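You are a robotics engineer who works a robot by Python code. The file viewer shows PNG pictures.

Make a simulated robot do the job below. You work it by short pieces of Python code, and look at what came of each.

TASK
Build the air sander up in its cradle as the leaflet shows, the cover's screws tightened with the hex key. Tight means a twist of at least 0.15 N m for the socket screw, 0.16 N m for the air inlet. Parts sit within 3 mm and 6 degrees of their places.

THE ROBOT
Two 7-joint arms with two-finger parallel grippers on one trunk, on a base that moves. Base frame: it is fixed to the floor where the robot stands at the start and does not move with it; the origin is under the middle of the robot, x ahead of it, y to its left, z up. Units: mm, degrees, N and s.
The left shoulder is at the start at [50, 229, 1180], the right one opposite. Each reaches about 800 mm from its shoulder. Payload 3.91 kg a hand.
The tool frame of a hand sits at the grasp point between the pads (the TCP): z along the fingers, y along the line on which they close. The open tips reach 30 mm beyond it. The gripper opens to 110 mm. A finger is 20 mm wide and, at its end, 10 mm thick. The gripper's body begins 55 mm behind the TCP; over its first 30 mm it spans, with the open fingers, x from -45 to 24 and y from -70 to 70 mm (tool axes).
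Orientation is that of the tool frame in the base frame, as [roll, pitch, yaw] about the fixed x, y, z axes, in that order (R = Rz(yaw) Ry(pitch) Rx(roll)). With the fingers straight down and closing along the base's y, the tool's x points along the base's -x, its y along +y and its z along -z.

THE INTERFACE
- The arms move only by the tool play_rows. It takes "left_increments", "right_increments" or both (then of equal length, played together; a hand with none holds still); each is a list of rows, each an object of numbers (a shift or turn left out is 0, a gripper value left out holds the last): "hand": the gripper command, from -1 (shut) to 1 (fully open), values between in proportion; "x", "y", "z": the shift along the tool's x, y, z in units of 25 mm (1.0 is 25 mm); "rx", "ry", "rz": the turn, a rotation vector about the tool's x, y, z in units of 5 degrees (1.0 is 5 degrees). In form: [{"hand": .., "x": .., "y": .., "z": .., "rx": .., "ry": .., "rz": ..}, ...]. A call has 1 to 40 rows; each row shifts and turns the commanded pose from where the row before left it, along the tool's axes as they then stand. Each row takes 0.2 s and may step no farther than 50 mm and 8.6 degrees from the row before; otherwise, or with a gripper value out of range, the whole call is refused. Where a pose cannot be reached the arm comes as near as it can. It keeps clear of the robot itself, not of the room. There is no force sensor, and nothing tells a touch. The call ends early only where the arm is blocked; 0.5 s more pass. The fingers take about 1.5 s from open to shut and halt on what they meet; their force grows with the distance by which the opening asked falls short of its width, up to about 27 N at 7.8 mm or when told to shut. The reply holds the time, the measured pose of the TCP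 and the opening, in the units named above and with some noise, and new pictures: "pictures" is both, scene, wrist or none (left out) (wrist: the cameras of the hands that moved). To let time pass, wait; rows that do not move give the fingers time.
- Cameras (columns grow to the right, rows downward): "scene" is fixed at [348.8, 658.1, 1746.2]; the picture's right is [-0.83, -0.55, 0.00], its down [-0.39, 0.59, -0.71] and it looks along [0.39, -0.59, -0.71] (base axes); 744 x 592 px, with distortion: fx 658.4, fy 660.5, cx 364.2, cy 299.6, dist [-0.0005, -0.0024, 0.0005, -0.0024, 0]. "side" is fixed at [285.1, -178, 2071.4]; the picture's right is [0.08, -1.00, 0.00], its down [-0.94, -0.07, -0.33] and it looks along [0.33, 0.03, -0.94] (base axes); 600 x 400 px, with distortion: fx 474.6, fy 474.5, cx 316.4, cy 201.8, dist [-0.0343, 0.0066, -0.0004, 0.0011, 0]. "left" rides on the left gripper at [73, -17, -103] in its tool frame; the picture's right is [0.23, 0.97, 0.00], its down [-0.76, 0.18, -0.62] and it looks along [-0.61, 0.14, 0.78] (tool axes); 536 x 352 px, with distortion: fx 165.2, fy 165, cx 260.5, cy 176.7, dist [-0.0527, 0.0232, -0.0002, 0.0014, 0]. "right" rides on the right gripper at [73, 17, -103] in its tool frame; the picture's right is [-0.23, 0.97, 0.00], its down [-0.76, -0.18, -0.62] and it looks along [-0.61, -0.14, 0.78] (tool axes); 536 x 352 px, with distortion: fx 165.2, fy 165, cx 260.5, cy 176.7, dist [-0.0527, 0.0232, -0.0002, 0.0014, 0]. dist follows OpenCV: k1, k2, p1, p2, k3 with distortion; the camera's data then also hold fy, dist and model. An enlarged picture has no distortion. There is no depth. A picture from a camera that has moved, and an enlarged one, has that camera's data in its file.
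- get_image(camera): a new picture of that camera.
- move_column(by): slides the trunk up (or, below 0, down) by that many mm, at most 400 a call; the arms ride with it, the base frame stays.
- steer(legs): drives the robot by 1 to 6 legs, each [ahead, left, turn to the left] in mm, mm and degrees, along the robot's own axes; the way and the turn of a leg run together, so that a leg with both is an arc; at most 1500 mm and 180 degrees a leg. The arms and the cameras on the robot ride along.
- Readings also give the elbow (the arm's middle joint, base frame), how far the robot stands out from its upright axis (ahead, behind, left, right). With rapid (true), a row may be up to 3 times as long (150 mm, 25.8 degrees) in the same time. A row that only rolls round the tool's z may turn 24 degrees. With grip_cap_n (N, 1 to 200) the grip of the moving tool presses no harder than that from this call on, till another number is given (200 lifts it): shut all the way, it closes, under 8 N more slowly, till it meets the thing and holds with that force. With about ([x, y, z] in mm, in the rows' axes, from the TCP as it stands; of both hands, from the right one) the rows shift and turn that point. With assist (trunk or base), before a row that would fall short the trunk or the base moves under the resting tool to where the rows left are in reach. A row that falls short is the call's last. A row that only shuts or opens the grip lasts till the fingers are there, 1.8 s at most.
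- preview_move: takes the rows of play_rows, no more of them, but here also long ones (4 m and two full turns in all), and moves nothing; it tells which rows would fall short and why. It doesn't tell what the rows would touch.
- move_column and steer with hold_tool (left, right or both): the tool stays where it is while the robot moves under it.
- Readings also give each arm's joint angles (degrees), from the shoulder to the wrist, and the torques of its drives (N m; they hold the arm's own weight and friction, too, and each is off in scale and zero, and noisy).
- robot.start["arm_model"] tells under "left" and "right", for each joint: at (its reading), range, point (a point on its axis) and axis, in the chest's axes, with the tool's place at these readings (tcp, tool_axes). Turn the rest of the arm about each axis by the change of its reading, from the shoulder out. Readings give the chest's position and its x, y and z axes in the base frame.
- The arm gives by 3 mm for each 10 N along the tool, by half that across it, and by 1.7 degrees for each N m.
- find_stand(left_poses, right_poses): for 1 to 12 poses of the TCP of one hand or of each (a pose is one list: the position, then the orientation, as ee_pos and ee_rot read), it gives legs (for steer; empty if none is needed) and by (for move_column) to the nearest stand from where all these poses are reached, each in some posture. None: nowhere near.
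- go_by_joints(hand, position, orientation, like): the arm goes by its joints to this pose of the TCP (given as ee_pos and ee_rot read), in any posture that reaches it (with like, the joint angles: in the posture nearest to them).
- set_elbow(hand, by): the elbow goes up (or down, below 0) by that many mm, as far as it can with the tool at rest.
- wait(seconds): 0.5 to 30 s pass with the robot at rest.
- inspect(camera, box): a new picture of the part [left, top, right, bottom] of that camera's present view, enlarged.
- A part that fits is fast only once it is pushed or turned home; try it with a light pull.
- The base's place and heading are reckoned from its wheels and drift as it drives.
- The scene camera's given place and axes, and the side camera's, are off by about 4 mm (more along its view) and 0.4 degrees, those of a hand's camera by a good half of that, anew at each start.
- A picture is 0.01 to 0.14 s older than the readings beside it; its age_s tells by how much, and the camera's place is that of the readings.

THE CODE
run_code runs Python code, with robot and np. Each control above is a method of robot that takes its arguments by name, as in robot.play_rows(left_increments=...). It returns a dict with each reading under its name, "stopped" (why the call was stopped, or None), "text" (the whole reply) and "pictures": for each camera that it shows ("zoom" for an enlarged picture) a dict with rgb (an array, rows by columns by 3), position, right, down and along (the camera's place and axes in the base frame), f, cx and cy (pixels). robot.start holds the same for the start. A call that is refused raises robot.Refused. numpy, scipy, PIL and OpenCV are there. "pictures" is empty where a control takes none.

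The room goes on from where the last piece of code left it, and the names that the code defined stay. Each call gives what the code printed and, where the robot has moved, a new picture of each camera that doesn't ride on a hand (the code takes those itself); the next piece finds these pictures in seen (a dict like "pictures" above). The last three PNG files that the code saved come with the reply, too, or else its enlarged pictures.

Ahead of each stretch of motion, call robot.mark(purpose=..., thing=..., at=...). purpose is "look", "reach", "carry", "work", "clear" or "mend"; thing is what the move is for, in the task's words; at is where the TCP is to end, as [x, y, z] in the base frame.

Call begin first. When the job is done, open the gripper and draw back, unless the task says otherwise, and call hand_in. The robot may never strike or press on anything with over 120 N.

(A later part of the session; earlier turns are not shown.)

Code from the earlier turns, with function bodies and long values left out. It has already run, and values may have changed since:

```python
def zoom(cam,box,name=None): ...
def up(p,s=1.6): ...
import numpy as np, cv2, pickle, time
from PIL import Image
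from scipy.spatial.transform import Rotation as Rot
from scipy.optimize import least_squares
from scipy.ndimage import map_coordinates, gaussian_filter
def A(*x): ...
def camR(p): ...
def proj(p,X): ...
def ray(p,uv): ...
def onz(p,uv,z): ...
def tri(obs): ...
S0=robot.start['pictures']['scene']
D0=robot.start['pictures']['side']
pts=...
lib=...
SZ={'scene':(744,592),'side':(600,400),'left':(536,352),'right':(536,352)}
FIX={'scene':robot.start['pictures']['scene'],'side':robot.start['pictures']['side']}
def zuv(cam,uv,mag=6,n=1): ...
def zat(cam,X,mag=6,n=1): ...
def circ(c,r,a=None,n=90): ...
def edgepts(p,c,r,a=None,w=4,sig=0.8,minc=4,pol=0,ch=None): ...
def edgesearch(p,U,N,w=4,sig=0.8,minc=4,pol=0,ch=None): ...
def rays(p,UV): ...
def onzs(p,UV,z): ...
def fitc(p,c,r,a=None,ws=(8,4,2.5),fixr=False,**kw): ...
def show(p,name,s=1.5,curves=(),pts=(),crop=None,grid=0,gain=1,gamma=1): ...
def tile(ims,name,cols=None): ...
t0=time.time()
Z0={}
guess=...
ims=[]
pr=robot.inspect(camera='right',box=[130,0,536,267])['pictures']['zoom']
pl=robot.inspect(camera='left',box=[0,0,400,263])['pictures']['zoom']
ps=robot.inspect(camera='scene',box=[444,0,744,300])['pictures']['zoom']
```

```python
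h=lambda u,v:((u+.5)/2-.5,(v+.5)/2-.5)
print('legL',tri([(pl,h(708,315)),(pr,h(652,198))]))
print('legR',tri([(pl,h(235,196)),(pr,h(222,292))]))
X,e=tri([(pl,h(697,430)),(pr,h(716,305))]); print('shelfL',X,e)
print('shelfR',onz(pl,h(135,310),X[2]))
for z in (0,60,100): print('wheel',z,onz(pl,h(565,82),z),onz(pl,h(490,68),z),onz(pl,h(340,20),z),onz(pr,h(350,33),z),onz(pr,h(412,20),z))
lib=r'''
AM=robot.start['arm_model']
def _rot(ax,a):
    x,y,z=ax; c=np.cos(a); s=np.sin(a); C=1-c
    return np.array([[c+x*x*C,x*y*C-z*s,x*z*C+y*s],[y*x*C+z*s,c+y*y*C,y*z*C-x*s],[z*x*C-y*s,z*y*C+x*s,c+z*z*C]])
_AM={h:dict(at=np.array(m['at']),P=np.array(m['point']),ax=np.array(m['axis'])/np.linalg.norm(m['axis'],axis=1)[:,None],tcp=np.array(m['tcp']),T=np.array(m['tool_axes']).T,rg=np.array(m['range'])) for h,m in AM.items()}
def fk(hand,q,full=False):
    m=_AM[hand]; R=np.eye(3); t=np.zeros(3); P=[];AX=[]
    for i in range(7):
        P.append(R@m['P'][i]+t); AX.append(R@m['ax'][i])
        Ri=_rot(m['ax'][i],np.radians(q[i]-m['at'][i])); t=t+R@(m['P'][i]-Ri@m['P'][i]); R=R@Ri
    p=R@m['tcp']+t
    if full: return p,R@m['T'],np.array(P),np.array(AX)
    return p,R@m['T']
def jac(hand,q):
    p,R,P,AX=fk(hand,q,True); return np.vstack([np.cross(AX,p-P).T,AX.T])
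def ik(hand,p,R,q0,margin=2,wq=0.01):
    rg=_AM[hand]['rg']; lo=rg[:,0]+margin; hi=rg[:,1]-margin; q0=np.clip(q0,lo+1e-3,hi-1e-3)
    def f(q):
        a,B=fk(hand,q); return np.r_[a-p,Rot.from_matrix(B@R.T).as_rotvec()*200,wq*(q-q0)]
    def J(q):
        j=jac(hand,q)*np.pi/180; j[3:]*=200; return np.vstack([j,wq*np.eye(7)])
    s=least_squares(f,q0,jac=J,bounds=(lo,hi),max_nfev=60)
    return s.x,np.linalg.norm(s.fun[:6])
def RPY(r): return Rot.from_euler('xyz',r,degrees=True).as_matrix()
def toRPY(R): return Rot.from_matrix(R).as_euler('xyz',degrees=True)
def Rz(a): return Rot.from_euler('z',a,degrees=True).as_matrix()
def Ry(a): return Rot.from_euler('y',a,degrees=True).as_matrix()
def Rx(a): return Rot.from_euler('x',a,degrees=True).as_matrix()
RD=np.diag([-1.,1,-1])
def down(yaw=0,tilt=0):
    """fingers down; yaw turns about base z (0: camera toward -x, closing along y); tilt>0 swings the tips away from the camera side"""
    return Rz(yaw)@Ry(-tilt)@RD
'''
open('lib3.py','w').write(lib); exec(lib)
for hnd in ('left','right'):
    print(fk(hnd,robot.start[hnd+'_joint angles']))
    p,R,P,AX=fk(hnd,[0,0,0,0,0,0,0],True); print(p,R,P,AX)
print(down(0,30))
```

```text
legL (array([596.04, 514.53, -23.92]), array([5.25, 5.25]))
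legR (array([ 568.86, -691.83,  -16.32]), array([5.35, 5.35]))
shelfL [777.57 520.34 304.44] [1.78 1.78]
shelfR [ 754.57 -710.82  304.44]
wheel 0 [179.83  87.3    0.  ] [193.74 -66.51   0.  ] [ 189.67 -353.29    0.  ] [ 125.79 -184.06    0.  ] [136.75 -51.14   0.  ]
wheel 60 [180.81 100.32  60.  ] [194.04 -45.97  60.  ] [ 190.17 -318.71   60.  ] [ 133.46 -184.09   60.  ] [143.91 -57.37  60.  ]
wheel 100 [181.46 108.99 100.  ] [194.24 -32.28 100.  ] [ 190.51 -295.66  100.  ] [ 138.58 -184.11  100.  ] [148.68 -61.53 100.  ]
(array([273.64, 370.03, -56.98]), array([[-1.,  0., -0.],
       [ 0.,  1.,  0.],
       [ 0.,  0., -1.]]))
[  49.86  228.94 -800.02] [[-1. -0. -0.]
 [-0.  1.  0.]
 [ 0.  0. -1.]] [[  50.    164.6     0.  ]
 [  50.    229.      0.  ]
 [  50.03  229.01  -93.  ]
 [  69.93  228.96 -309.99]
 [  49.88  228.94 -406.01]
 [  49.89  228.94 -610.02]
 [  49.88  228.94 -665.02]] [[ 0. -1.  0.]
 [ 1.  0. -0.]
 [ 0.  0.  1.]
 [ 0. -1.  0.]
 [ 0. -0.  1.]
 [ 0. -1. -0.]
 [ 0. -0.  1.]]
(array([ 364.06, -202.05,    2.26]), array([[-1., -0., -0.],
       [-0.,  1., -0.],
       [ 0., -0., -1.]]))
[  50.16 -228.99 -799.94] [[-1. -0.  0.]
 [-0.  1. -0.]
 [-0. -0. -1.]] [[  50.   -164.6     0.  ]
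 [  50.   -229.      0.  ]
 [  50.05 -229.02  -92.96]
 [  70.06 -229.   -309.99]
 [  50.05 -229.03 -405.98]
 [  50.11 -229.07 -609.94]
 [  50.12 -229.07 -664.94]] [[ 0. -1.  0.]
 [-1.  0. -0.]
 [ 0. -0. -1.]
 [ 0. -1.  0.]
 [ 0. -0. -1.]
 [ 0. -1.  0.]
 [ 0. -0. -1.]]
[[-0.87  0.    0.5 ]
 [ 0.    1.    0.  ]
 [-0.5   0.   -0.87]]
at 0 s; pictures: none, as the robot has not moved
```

```python
lib=r'''
COR={'scene':np.zeros(6),'side':np.zeros(6),'left':np.zeros(6),'right':np.zeros(6)}
def cor(p,v=None):
    """camera correction in the camera's own axes: shift (mm) and turn (deg)"""
    raw=p.get('raw',p); v=COR[raw['cam']] if v is None else v
    q=dict(raw); R=camR(raw); q['position']=np.array(raw['position'],float)+R@v[:3]
    R2=R@Rot.from_rotvec(np.radians(v[3:])).as_matrix(); q['right'],q['down'],q['along']=R2.T; q['raw']=raw
    return q
'''
open('lib4.py','w').write(lib); exec(lib)
S0=dict(S0,cam='scene'); D0=dict(D0,cam='side')
OB={}
for k,r0 in guess.items():
    if k.startswith('post'): continue
    X,_=tri([(S0,pts[k][0]),(D0,pts[k][1])]); o=[]
    for j in (0,1):
        p=Z0[k][j]; c=onz(FIX[p['cam']],pts[k][j],X[2])
        c,r,e,E=fitc(p,c,r0,ws=(10,5,2.5) if r0>20 else (4,2.5))
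        o.append((p,proj(p,c)[0]))
    OB[k]=o
show(Z0['postR'][0],'a.png',1.6,grid=50); show(Z0['postR'][1],'b.png',2,grid=50)
def ba(x):
    v={'scene':x[:6],'side':x[6:12]}; res=[]; zs={}
    for k,o in OB.items():
        oo=[(cor(p,v[p['cam']]),u) for p,u in o]; X,e=tri(oo); zs[k]=X
        for p,u in oo: res+=list((proj(p,X)[0]-u)/0.5)
    res.append((zs['bear1'][2]-zs['bear2'][2])/0.3)
    res.append((zs['plate2'][2]-zs['disc'][2]-2.7)/1.0)
    res+=list(x/np.array([2.3,2.3,5,.25,.25,.25]*2))
    ba.z=zs
    return np.array(res)
s=least_squares(ba,np.zeros(12)); print(s.x, s.fun); 
for k,v in ba.z.items(): print(k,v)
```

```text
[-1.   -0.59  2.32 -0.07 -0.17 -0.08 -0.17  1.2  -1.66 -0.17  0.03 -0.05] [-0.04 -0.03 -0.    0.03  0.22  0.18 -0.01 -0.22 -0.46 -0.37  0.01  0.48  0.39  0.31 -0.02 -0.35 -0.54 -0.41  0.02  0.45  0.04  0.02  0.   -0.03 -0.2  -0.12
 -0.    0.2   0.57  0.41  0.   -0.53 -0.05  0.29 -0.44 -0.26  0.46 -0.27 -0.66 -0.34 -0.08  0.52 -0.33 -0.68  0.12 -0.21]
bear1 [589.76  85.71 885.93]
bear2 [1104.01 -367.35  885.95]
pad [ 965.88 -455.04  921.05]
disc [ 963.66 -174.19  878.04]
plate2 [879.7  -22.53 881.03]
plate1 [ 605.59 -327.57  895.24]
cyl [ 596.77 -611.91  932.31]
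cover [ 763.11 -331.82  904.57]
at 0 s; pictures: a.png, b.png
```

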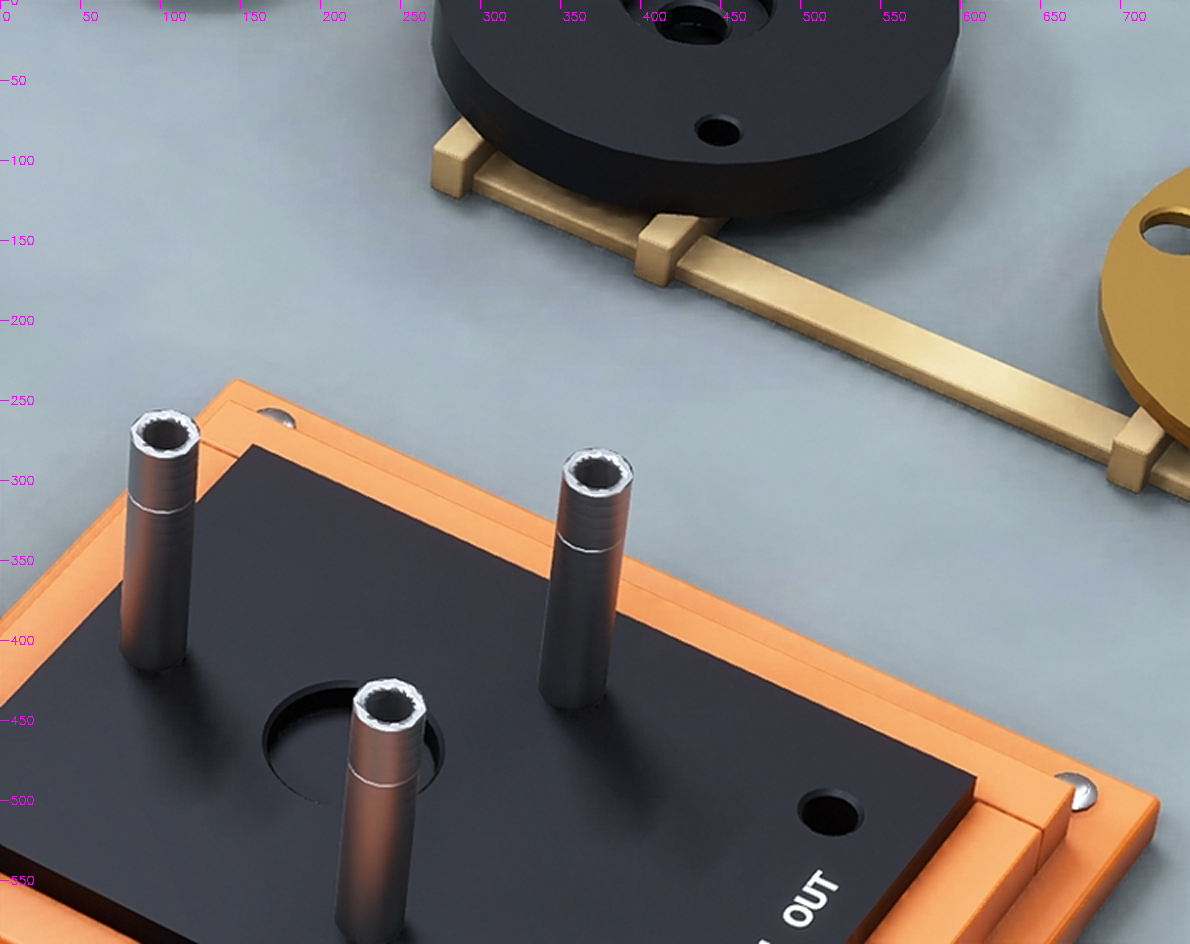

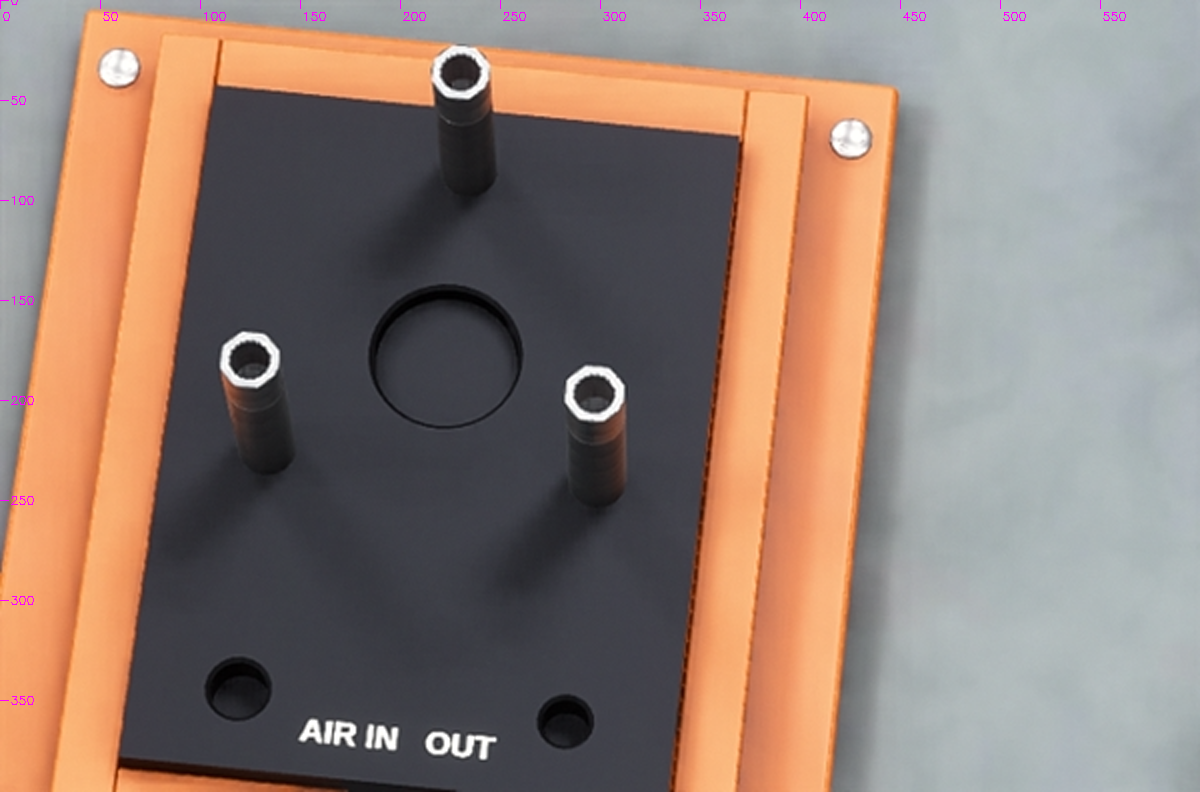

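```python
COR['scene']=s.x[:6].copy(); COR['side']=s.x[6:].copy()
lib=r'''
def fit3(ps,c,r,angs=None,ws=(5,3,2),fix=(),**kw):
    """one level circle in several pictures; fix may hold 'z','r','xy'"""
    v=np.r_[c,r].astype(float); free=[i for i,k in enumerate(['xy','xy','z','r']) if k not in fix]
    if angs is None: angs=[None]*len(ps)
    for w in ws:
        Es=[edgepts(p,v[:3],v[3],a,w,**kw) for p,a in zip(ps,angs)]
        def f(x):
            u=v.copy(); u[free]=x
            return np.concatenate([np.linalg.norm(onzs(p,E,u[2])[:,:2]-u[:2],axis=1)-u[3] for p,E in zip(ps,Es) if len(E)])
        s=least_squares(f,v[free],loss='cauchy',f_scale=0.15); v[free]=s.x
    return v,round(float(np.median(np.abs(s.fun))*1.48),2),Es
def ar(a,b,st=4): return np.arange(a,b+.1,st)
def dpx(u,v,s,o=(0,0)): return ((u+.5)/s-.5+o[0],(v+.5)/s-.5+o[1])
def cropat(p,X,half=80,half2=None):
    u=proj(p,X)[0]; half2=half2 or half; return [u[0]-half,u[1]-half2,u[0]+half,u[1]+half2]
def facing(p,c,span=80,st=4):
    d=np.array(p['position'])[:2]-np.array(c)[:2]; a=np.degrees(np.arctan2(d[1],d[0])); return ar(a-span,a+span,st)
def away(p,c,span=80,st=4): return facing(p,c,span,st)+180
'''
open('lib5.py','w').write(lib); exec(lib)
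a,b=cor(Z0['postR'][0]),cor(Z0['postR'][1])
M={}
for k,(u,v,r0) in {'pF':((165,432),(461,72),4.3),'pR':((597,471),(594,393),4.3),'pL':((390,704),(250,359),4.3),'pocket':((354,744),(445,355),16.5),'out':((830,812),(565,721),6.3)}.items():
    X,e=tri([(a,dpx(*u,1.6)),(b,dpx(*v,2))]); 
    r=fit3([a,b],X,r0,ws=(3,2)); print(k,X,e,r[:2]); M[k]=r[0]
    if k[0]=='p' and k!='pocket': print('  outer',fit3([a,b],r[0][:3],6.2,angs=[away(a,X,90),away(b,X,90)],ws=(2.5,2),fix=('z',))[:2])
for k,(u,v) in {'cornerFR':((253,444),(740,136)),'cradleFR':((237,380),(898,90))}.items(): print(k,tri([(a,dpx(*u,1.6)),(b,dpx(*v,2))]))
zb=M['pocket'][2]
print('airin',fitc(b,onz(b,dpx(238,688,2),zb),7.3,ws=(3,2))[:3])
print('corners',[onz(b,dpx(*u,2),zb) for u in [(218,85),(740,136),(119,757)]],onz(a,dpx(976,776,1.6),zb))
for k,rin,rh in (('plate1',17,7.3),('plate2',17,7.3),('cover',16.3,5),('cyl',31,7.3)):
    ps=[cor(p) for p in Z0[k]]; c=ba.z[k]
    v,e,Es=fit3(ps,c,55.2); print(k,'outer',v,e); M[k]=v
    print('  inner',fit3(ps,v[:3]+(A(3,0,0) if k=='cyl' else 0),rin,ws=(8,4,2),fix=('z',))[:2])
    a0={'plate1':-1,'plate2':-102,'cover':-1,'cyl':-1}[k]
    for j in range(3):
        hc=circ(v[:3],44,[a0+120*j])[0]; w,e,_=fit3(ps,hc,rh,ws=(6,3,2),fix=('z',)); d=w[:2]-v[:2]
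        print('  hole',w,e,np.linalg.norm(d).round(2),np.degrees(np.arctan2(d[1],d[0])).round(1))
```

```text
pF [756.13 -95.18 962.85] [0.1 0.1] (array([756.13, -94.98, 962.45,   4.28]), 0.07)
  outer (array([756.31, -95.2 , 962.45,   6.06]), 0.15)
pR [ 685.29 -129.54  963.23] [0.09 0.09] (array([ 685.25, -129.49,  962.79,    4.3 ]), 0.07)
  outer (array([ 685.35, -129.57,  962.79,    6.15]), 0.13)
pL [687.35 -56.82 962.78] [0.05 0.05] (array([687.38, -56.66, 962.42,   4.3 ]), 0.07)
  outer (array([687.46, -56.79, 962.42,   6.3 ]), 0.17)
pocket [711.29 -93.67 908.27] [0.17 0.17] (array([711.3 , -93.73, 908.04,  17.04]), 0.05)
out [ 629.51 -127.05  908.37] [0.06 0.06] (array([ 629.4 , -127.07,  908.53,    6.11]), 0.04)
cornerFR (array([ 768.71, -154.72,  907.85]), array([0.03, 0.03]))
cradleFR (array([ 791.4 , -189.45,  887.19]), array([0.04, 0.04]))
airin (array([631.51, -55.94, 908.04]), np.float64(7.210883272856274), np.float64(0.04476354575854765))
corners [array([772.04, -37.02, 908.04]), array([ 768.66, -154.72,  908.04]), array([614.28, -32.02, 908.04])] [ 611.27 -150.75  908.04]
plate1 outer [ 605.57 -327.57  895.28   55.06] 0.16
  inner (array([ 605.57, -327.47,  895.28,   17.22]), 0.08)
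  hole [ 649.92 -328.62  895.28    7.54] 0.1 44.36 -1.4
  hole [ 581.23 -290.44  895.28    7.51] 0.13 44.39 123.2
  hole [ 580.83 -363.32  895.28    6.05] 0.29 43.48 -124.7
plate2 outer [879.76 -22.52 880.97  55.11] 0.15
  inner (array([879.62, -22.52, 880.97,  17.25]), 0.11)
  hole [874.23 -66.75 880.97   5.37] 0.38 44.57 -97.1
Traceback (most recent call last):
  File "code14", line 40, in <module>
    hc=circ(v[:3],44,[a0+120*j])[0]; w,e,_=fit3(ps,hc,rh,ws=(6,3,2),fix=('z',)); d=w[:2]-v[:2]
                                           ~~~~^^^^^^^^^^^^^^^^^^^^^^^^^^^^^^^^
ValueError: need at least one array to concatenate
at 0 s; pictures: none, as the robot has not moved
```

```python
for k in ('pF','pL','pR'):
    d=M[k][:2]-M['pocket'][:2]; print(k,np.linalg.norm(d),np.degrees(np.arctan2(d[1],d[0])))
ims=[]
for k,rin,rh in (('plate1',17,7.5),('plate2',17,7.5),('cover',16.8,5),('cyl',31,7.5)):
    ps=[cor(p) for p in Z0[k]]; c=ba.z[k]
    v,e,Es=fit3(ps,c,55.2); print(k,'outer',v,e); M[k]=v
    w,e,Es=fit3(ps,v[:3]+(A(4,0,0) if k=='cyl' else 0),rin,ws=(8,4,2),fix=('z',)); print('  inner',w,e); cs=[circ(v[:3],v[3]),circ(w[:3],w[3],n=40)]
    for a0 in {'plate1':(-1.5,123.5,-126.5),'plate2':(-93,32,142),'cover':(-1.5,123.5,-126.5),'cyl':(-1.5,123.5,-126.5)}[k]:
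        hc=circ(v[:3],44.5,[a0])[0]
        try: w,e,_=fit3(ps,hc,rh,ws=(6,3,2),fix=('z',))
        except Exception: print('fail'); continue
        d=w[:2]-v[:2]; cs.append(circ(w[:3],w[3],n=20))
        print('  hole',w,e,np.linalg.norm(d).round(2),np.degrees(np.arctan2(d[1],d[0])).round(1))
    ims.append(show(ps[1],None,1.7,curves=cs,crop=cropat(ps[1],c,170)))
tile(ims,'a.png',2)
```

```text
pF 44.85117022624014 -1.6079333928177586
pL 44.117721407622305 122.83352947411785
pR 44.24861791780921 -126.06694156780456
plate1 outer [ 605.57 -327.57  895.28   55.06] 0.16
  inner [ 605.57 -327.47  895.28   17.22] 0.08
  hole [ 649.92 -328.62  895.28    7.54] 0.1 44.36 -1.4
  hole [ 581.22 -290.45  895.28    7.51] 0.11 44.38 123.3
  hole [ 579.26 -363.19  895.28    7.45] 0.09 44.29 -126.5
plate2 outer [879.76 -22.52 880.97  55.11] 0.15
  inner [879.62 -22.52 880.97  17.25] 0.11
  hole [876.82 -66.89 880.97   7.52] 0.09 44.47 -93.8
  hole [917.46   0.63 880.97   7.56] 0.11 44.24 31.5
  hole [845.03   5.22 880.97   7.56] 0.09 44.44 141.4
cover outer [ 763.08 -331.8   904.62   55.15] 0.23
  inner [ 762.82 -331.78  904.62   16.84] 0.11
  hole [ 807.68 -332.92  904.62    4.85] 0.19 44.62 -1.4
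  hole [ 738.51 -294.76  904.62    5.14] 0.13 44.45 123.6
  hole [ 736.47 -367.46  904.62    5.1 ] 0.1 44.49 -126.7
cyl outer [ 596.88 -612.07  931.95   54.98] 0.17
  inner [ 600.83 -612.18  931.95   30.06] 0.05
  hole [ 641.22 -613.39  931.95    7.68] 0.12 44.36 -1.7
  hole [ 572.51 -575.22  931.95    7.72] 0.09 44.18 123.5
  hole [ 570.56 -647.63  931.95    7.67] 0.09 44.25 -126.5
at 0 s; pictures: a.png
```

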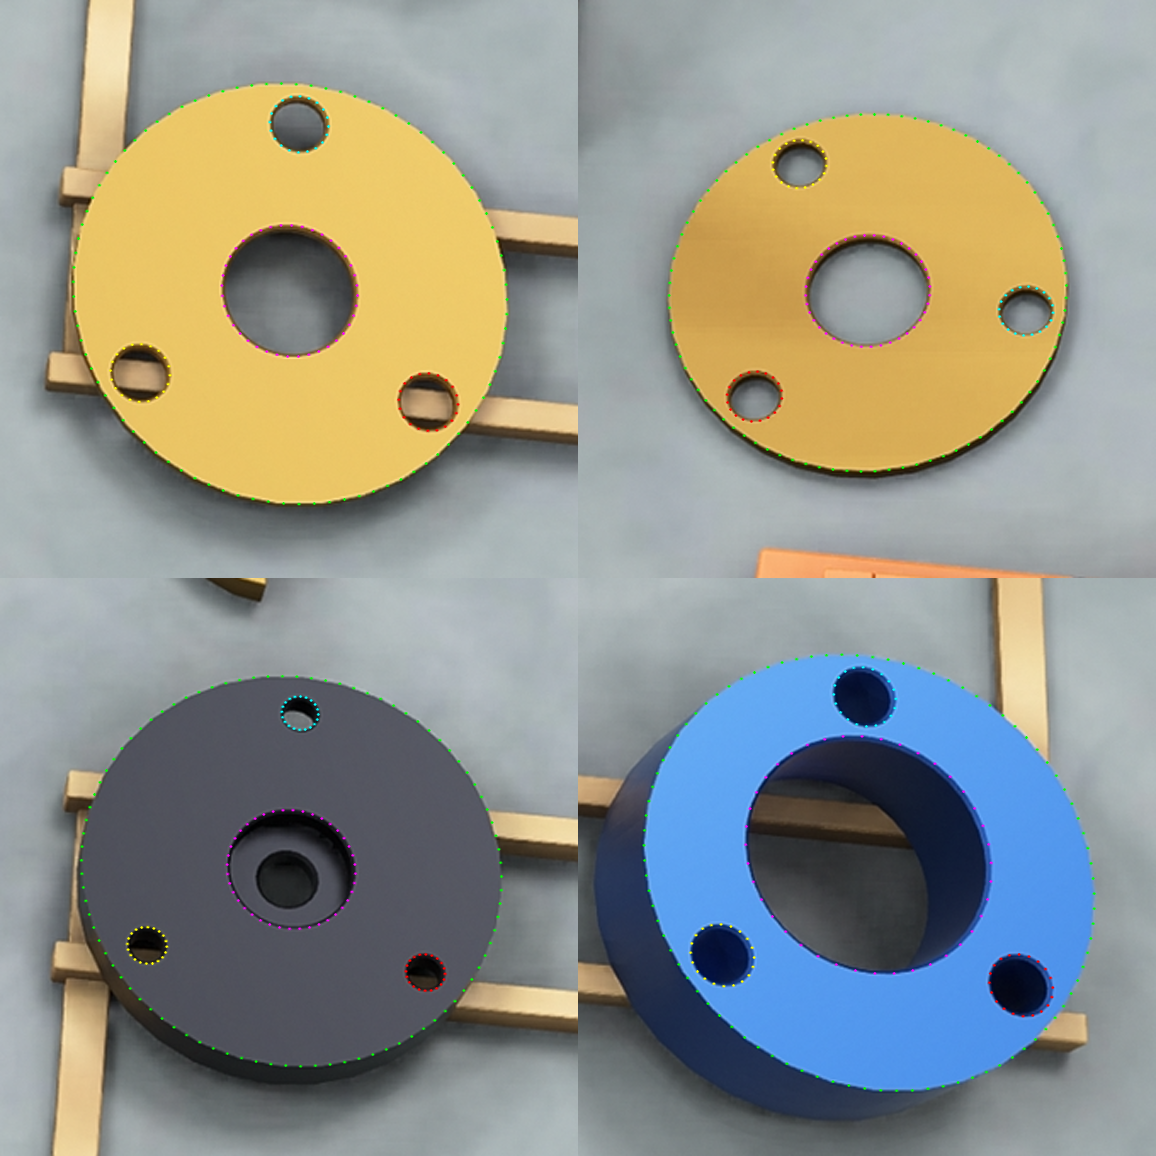

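```python
for k in ('bear1','bear2'):
    ps=[cor(p) for p in Z0[k]]; c=ba.z[k]
    v,e,_=fit3(ps,c,15.6,ws=(3,2)); print(k,v,e); M[k]=v
    print('  in',fit3(ps,v[:3],6.5,ws=(3,2),fix=('z',))[:2])
    print('  bottom',fit3(ps[:1],v[:3]-A(0,0,10),v[3],angs=[facing(ps[0],c,60)],ws=(5,2),fix=('xy','r'))[:2])
for k,dz in (('plate2',4),('plate1',4),('cover',14),('cyl',40)):
    ps=[cor(p) for p in Z0[k]]; v=M[k]
    print(k,'bottom',v,fit3(ps[:1],v[:3]-A(0,0,dz),v[3],angs=[facing(ps[0],v,60)],ws=(4,2),fix=('xy','r'))[:2])
Z0['rot']=(zat('scene',[688,98,945]),zat('side',[688,110,930]))
Z0['inl']=(zat('scene',[690,185,915]),zat('side',[690,185,915]))
a,b=[cor(p) for p in Z0['rot']]
ia=show(a,None,3,crop=[272,150,472,450],grid=20); ib=show(b,None,4,crop=[220,90,420,315],grid=20); tile([ia,ib],'a.png')
a,b=[cor(p) for p in Z0['inl']]
ia=show(a,None,3,crop=[250,150,500,450],grid=20); ib=show(b,None,3.5,crop=[190,110,390,280],grid=20); tile([ia,ib],'b.png')
```

```text
bear1 [589.76  85.71 885.92  15.63] 0.13
  in (array([589.74,  85.65, 885.92,   6.45]), 0.13)
  bottom (array([589.76,  85.71, 876.15,  15.63]), 0.04)
bear2 [1103.4  -367.21  886.8    15.61] 0.15
  in (array([1103.26, -367.05,  886.8 ,    6.38]), 0.18)
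  bottom (array([1103.4 , -367.21,  877.39,   15.61]), 0.09)
plate2 bottom [879.76 -22.52 880.97  55.11] (array([879.76, -22.52, 876.01,  55.11]), 0.11)
plate1 bottom [ 605.57 -327.57  895.28   55.06] (array([ 605.57, -327.57,  890.17,   55.06]), 0.2)
cover bottom [ 763.08 -331.8   904.62   55.15] (array([ 763.08, -331.8 ,  889.67,   55.15]), 0.15)
cyl bottom [ 596.88 -612.07  931.95   54.98] (array([ 596.88, -612.07,  892.57,   54.98]), 0.1)
at 0 s; pictures: a.png, b.png
```

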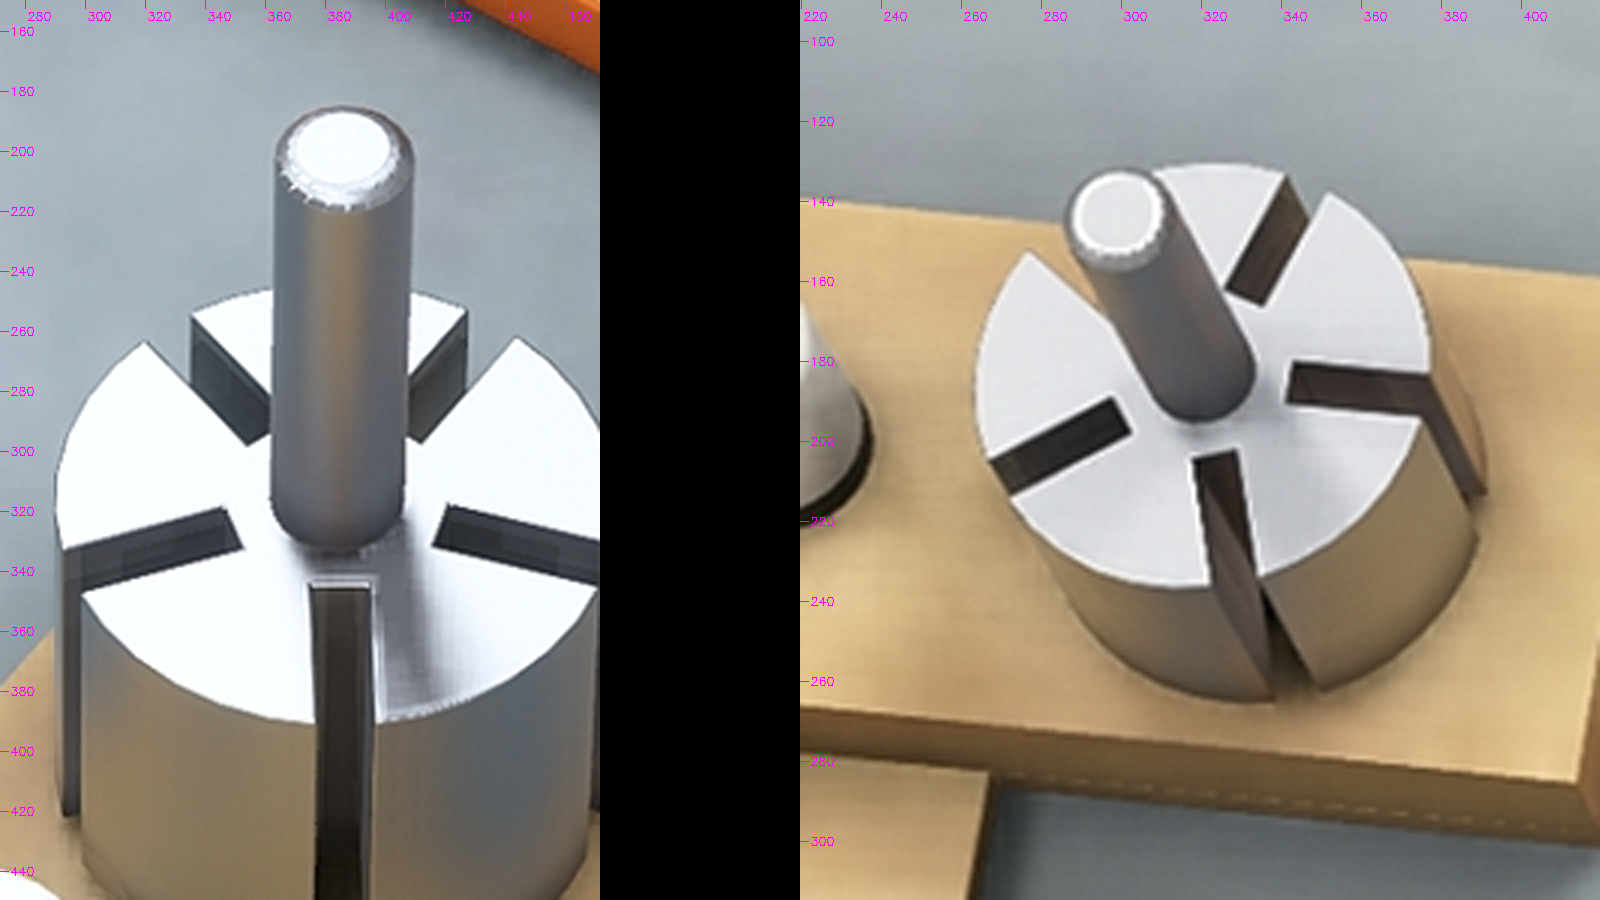

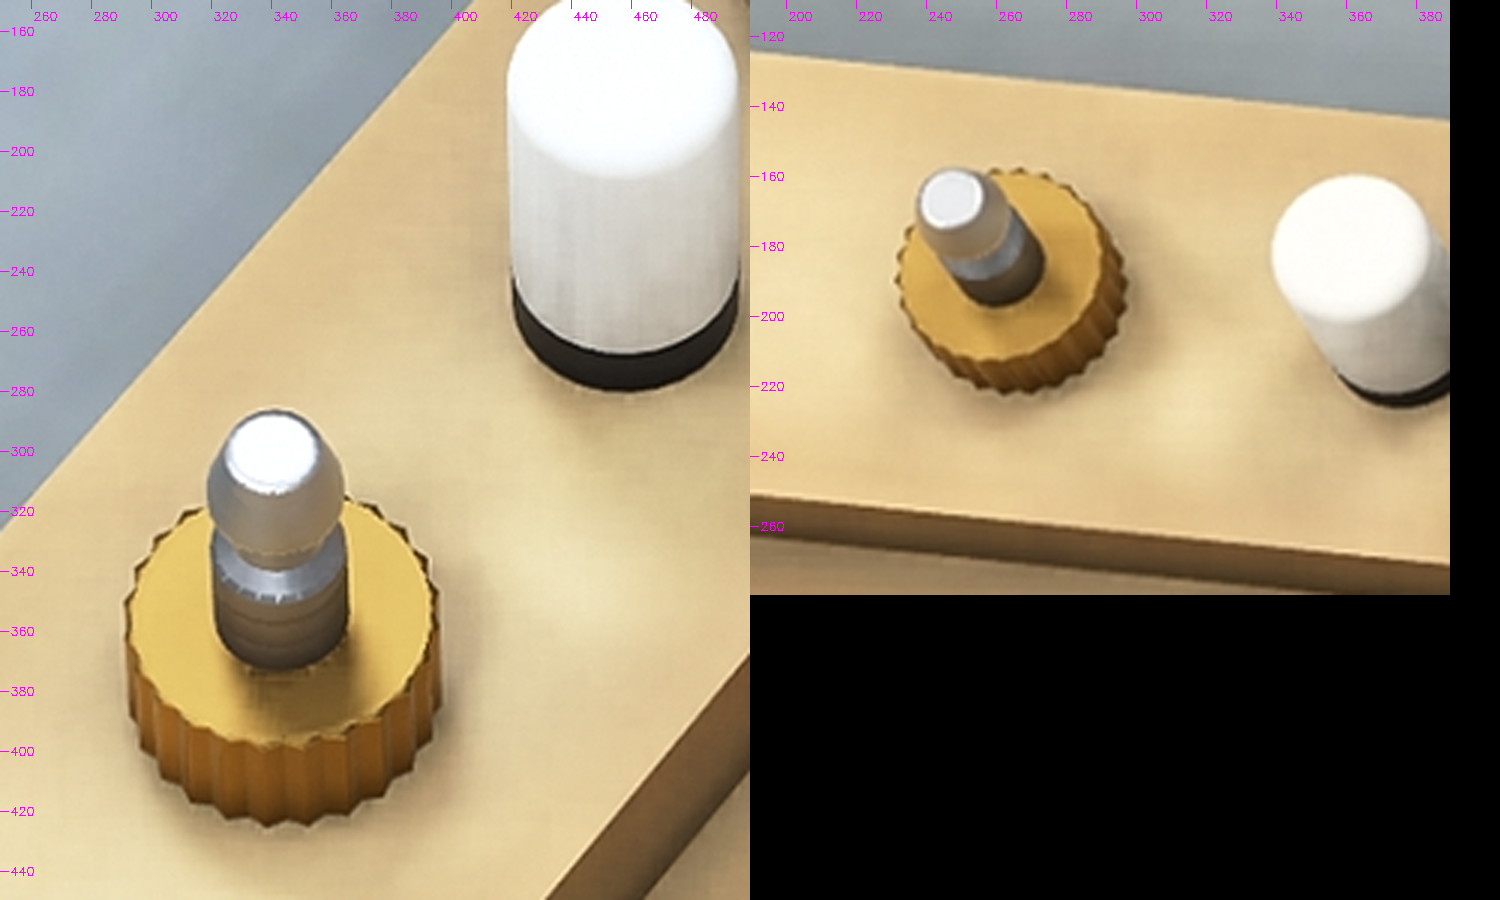

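```python
a,b=[cor(p) for p in Z0['rot']]
fa=lambda u,v:dpx(u,v,3,(272,150)); fb=lambda u,v:dpx(u-800,v,4,(220,90))
X,e=tri([(a,fa(342,147)),(b,fb(1118,210))]); print('shaft top',X,e, fit3([a,b],X,4,ws=(2,2))[:2])
cs=[((146,342),(1283,175)),((516,338),(1420,421)),((467,308),(1430,373)),((192,313),(1329,193)),((62,549),None),((83,594),(1028,251)),((315,722),(990,460)),((375,720),(1011,496)),((597,590),(1209,585))]
P=[]
for u,v in cs:
    if v: X,e=tri([(a,fa(*u)),(b,fb(*v))]); print(X,e); P.append(X)
zt=np.mean([x[2] for x in P]); c=np.array([689,98.5,zt])
v,e,_=fit3([a,b],c,23,ws=(8,4,2)); print('rotor top',v,e); M['rotor']=v
print('bottom',fit3([a],v[:3]-A(0,0,39),v[3],angs=[facing(a,v,60)],ws=(8,3),fix=('xy','r'))[:2])
for u in [(1293,361),(1287,402),(1430,373),(1420,421),(1193,455),(1237,450),(1114,397),(1131,431),(1226,289),(1262,306)]:
    X=onz(b,fb(*u),v[2]); d=X[:2]-v[:2]; print(X,np.linalg.norm(d).round(2),np.degrees(np.arctan2(d[1],d[0])).round(1))
print('shaft dia',np.linalg.norm(onz(a,fa(272,400),v[2]+10)-onz(a,fa(409,400),v[2]+10)))
a,b=[cor(p) for p in Z0['inl']]
fa=lambda u,v:dpx(u,v,3,(250,150)); fb=lambda u,v:dpx(u-750,v,3.5,(190,110))
X,e=tri([(a,fa(272,452)),(b,fb(951,201))]); print('inlet top',X,e); Xi=X
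v,e,_=fit3([a,b],A(X[0],X[1],X[2]-28),12.3,ws=(8,4,2)); print('knurl top',v,e); M['inlet']=v
print('bottom',fit3([a],v[:3]-A(0,0,10),v[3]+.5,angs=[facing(a,v,60)],ws=(8,3),fix=('xy','r'))[:2])
Z0['muf']=(zat('scene',[690,148,915]),zat('side',[690,148,915])); Z0['scr']=(zat('scene',[693,285,900]),zat('side',[693,285,900]));
Z0['vanA']=(zat('scene',[612,180,900]),zat('side',[612,230,900])); Z0['vanB']=(zat('scene',[612,290,900]),Z0['vanA'][1])
a,b=[cor(p) for p in Z0['muf']]
r=[]
ia=show(a,None,3,crop=[290,180,450,400],grid=20); ib=show(b,None,4,crop=[240,130,360,260],grid=20)
a,b=[cor(p) for p in Z0['scr']]
ic=show(a,None,4,crop=[310,230,440,360],grid=20); tile([ia,ib,ic],'a.png')
show(cor(Z0['vanA'][0]),'b.png',1.8,grid=50); show(cor(Z0['vanA'][1]),'c.png',2.5,crop=[0,100,600,300],grid=50)
```

```text
shaft top [688.22  99.64 984.31] [0.05 0.05] (array([688.46,  99.2 , 983.64,   4.02]), 0.16)
[710.98  94.21 937.84] [0.01 0.01]
[684.08  75.52 937.58] [0.15 0.15]
[689.5   75.15 937.77] [0.07 0.07]
[709.46  89.   937.57] [0.07 0.07]
[700.17 120.61 937.59] [0.01 0.01]
[675.97 121.12 937.54] [0.03 0.03]
[671.87 118.18 937.73] [0.08 0.08]
[663.51  95.51 937.6 ] [0.04 0.04]
rotor top [687.56  99.75 937.56  24.4 ] 0.09
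bottom (array([687.56,  99.75, 899.27,  24.4 ]), 0.19)
[689.74  90.15 937.56] 9.84 -77.2
[685.    90.13 937.56] 9.95 -104.9
[689.5   75.19 937.56] 24.63 -85.5
[683.93  75.51 937.56] 24.51 -98.5
[678.18  99.37 937.56] 9.38 -177.7
[679.11  94.73 937.56] 9.82 -149.3
[684.14 108.84 937.56] 9.71 110.6
[680.4  106.44 937.56] 9.8 136.9
[697.45  98.56 937.56] 9.97 -6.8
[695.8   94.39 937.56] 9.83 -33.0
shaft dia 11.870125481338272
inlet top [690.35 203.66 933.97] [0.14 0.14]
knurl top [690.44 203.84 911.07  12.85] 0.21
bottom (array([690.44, 203.84, 900.07,  13.35]), 0.32)
at 0 s; pictures: a.png, b.png, c.png
```

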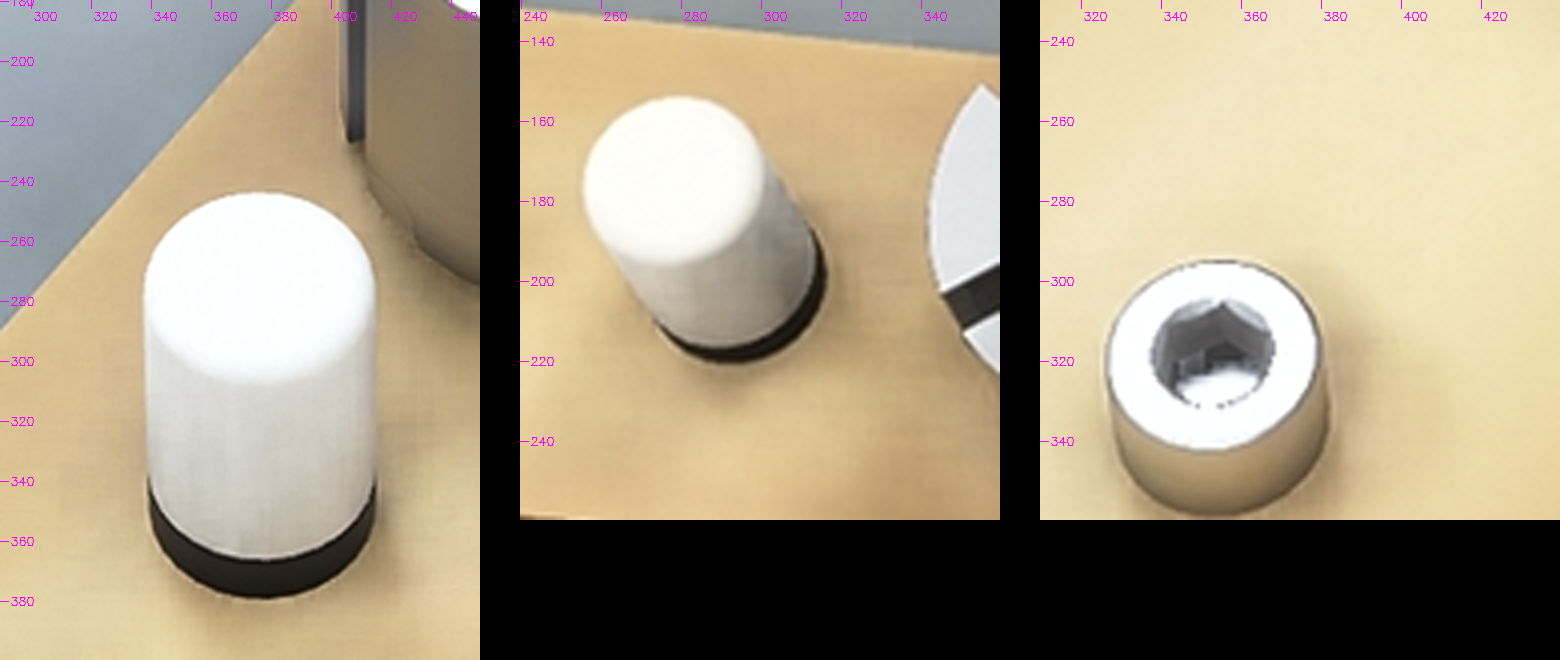

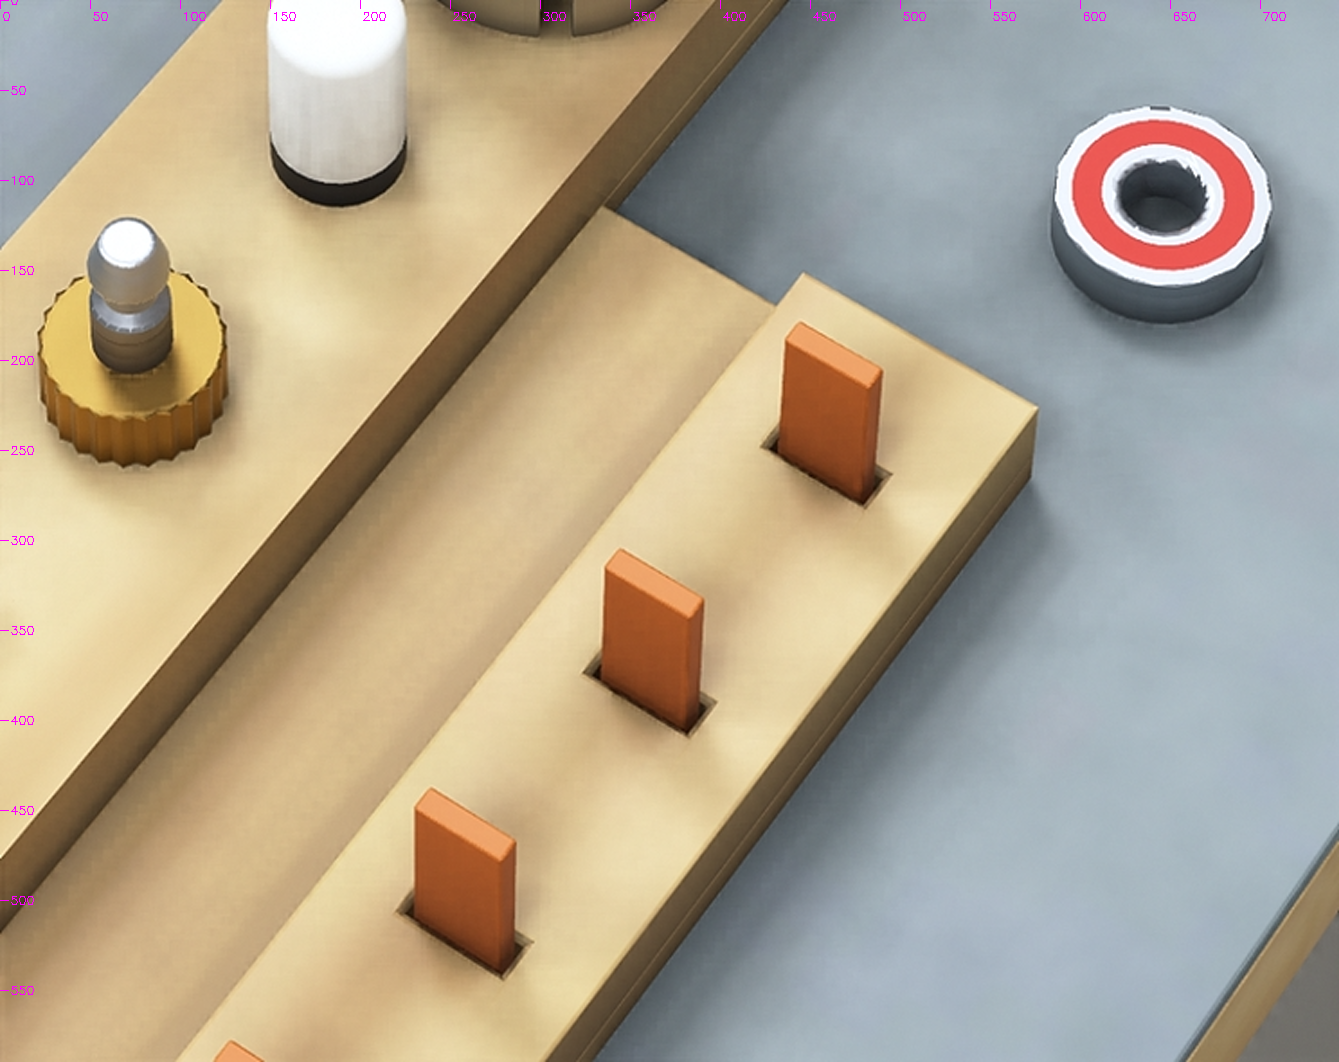

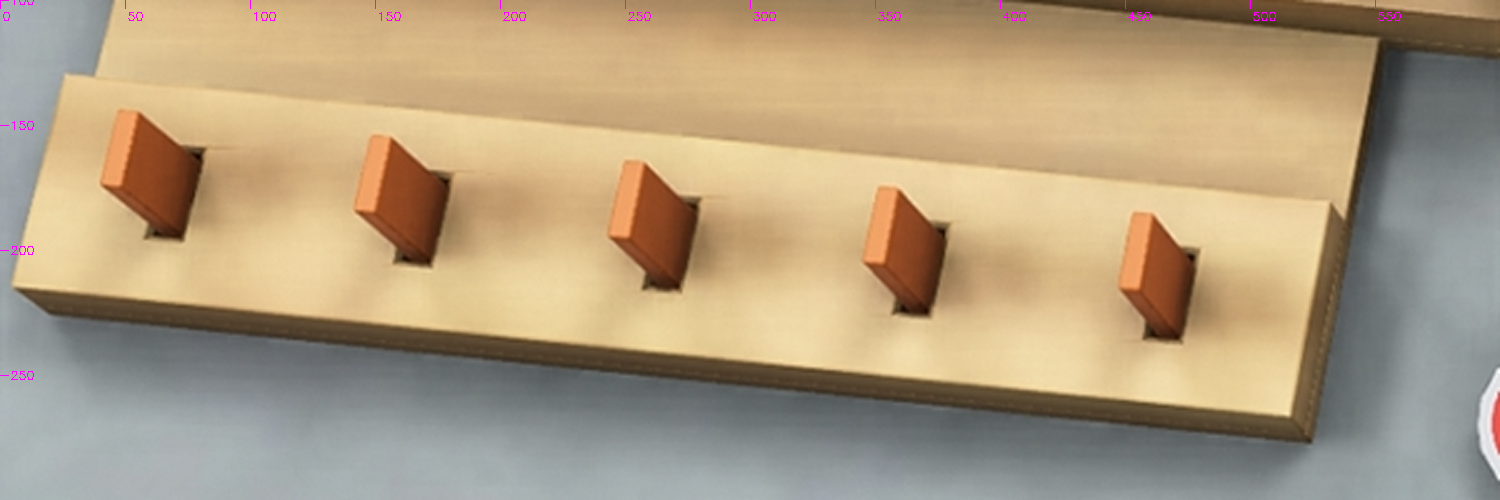

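```python
a,b=[cor(p) for p in Z0['muf']]
v,e,_=fit3([a,b],A(689,153,899.8),9.5,angs=[facing(a,A(689,153,0),70),facing(b,A(689,153,0),70)],ws=(8,4,2),fix=()); print('muf bottom',v,e); M['muf']=v
print('muf top',fit3([a,b],A(v[0],v[1],934),9.3,angs=[away(a,v,80),away(b,v,80)],ws=(8,4,2))[:2])
a,b=[cor(p) for p in Z0['scr']]
for y in (249,294,340):
    X=onz(a,proj(a,[692+(y-249)*.028,y,907.5])[0],907.5)
    try:
        v,e,_=fit3([a,b],X,6.4,ws=(6,3,2)); print('screw',v,e, fit3([a,b],v[:3],3.6,ws=(2,2),fix=('z',))[:2], fit3([a],v[:3]-A(0,0,8),v[3],angs=[facing(a,v,60)],ws=(4,2),fix=('xy','r'))[:2])
    except Exception as ex: print(ex)
a,b=[cor(p) for p in Z0['vanA']]
fa=lambda u,v:dpx(u,v,1.8); fb=lambda u,v:dpx(u,v,2.5,(0,100))
for u,v in [((800,321),(1153,212)),((784,339),(1133,212)),((883,368),(1140,292)),((866,387),(1119,290)),((1038,408),(1291,416)),((803,273),(1331,201)),((865,506),(1143,340)),((892,474),(1182,342)),((431,787),(645,161)),((500,862),(609,237))]:
    print(*tri([(a,fa(*u)),(b,fb(*v))]))
Z0['key']=(zat('scene',[850,-540,880]),zat('side',[850,-540,880]))
a,b=[cor(p) for p in Z0['key']]
ia=show(a,None,4,crop=cropat(a,[850,-540,880],110),grid=20); ib=show(b,None,3.5,crop=cropat(b,[845,-540,880],130,80),grid=20); tile([ia,ib],'a.png')
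a,b=[cor(p) for p in Z0['cw']]
ia=show(a,None,4,crop=[270,220,470,380],grid=20); ib=show(b,None,4,crop=[220,120,380,280],grid=20); tile([ia,ib],'b.png')
a,b=[cor(p) for p in Z0['pad']]
show(a,'c.png',2.5,crop=[130,150,610,500],grid=50,gamma=.7)
for k in ('pad','disc'):
    ps=[cor(p) for p in Z0[k]]; v,e,_=fit3(ps,ba.z[k],74,ws=(4,2)); print(k,v,e); M[k]=v
```

```text
muf bottom [687.42 153.04 903.57   9.87] 0.04
muf top (array([688.95, 154.13, 930.96,   9.61]), 0.04)
screw [691.52 251.52 907.17   4.89] 0.24 (array([691.46, 252.98, 907.17,   3.59]), 0.07) (array([691.52, 251.52, 898.48,   4.89]), 0.08)
screw [692.73 295.99 907.13   4.89] 0.25 (array([692.7 , 297.47, 907.13,   3.59]), 0.06) (array([692.73, 295.99, 898.05,   4.89]), 0.05)
screw [693.93 342.04 906.78   6.09] 0.09 (array([694.01, 342.05, 906.78,   3.52]), 0.09) (array([693.93, 342.04, 898.5 ,   6.09]), 0.07)
[611.85 154.51 919.89] [0.22 0.22]
[611.98 158.08 919.52] [0.05 0.05]
[598.03 154.58 919.53] [0.22 0.22]
[598.35 158.35 919.2 ] [0.36 0.36]
[584.58 132.21 893.4 ] [0.06 0.06]
[623.94 131.2  893.48] [0.08 0.08]
[596.25 160.   893.99] [0.1 0.1]
[596.19 153.2  893.68] [0.2 0.2]
[614.34 243.46 919.72] [0.19 0.19]
[600.77 247.37 919.1 ] [0.07 0.07]
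pad [ 965.76 -454.89  921.59   73.62] 0.21
disc [ 963.55 -174.19  878.12   74.13] 0.15
at 0 s; pictures: a.png, b.png, c.png
```

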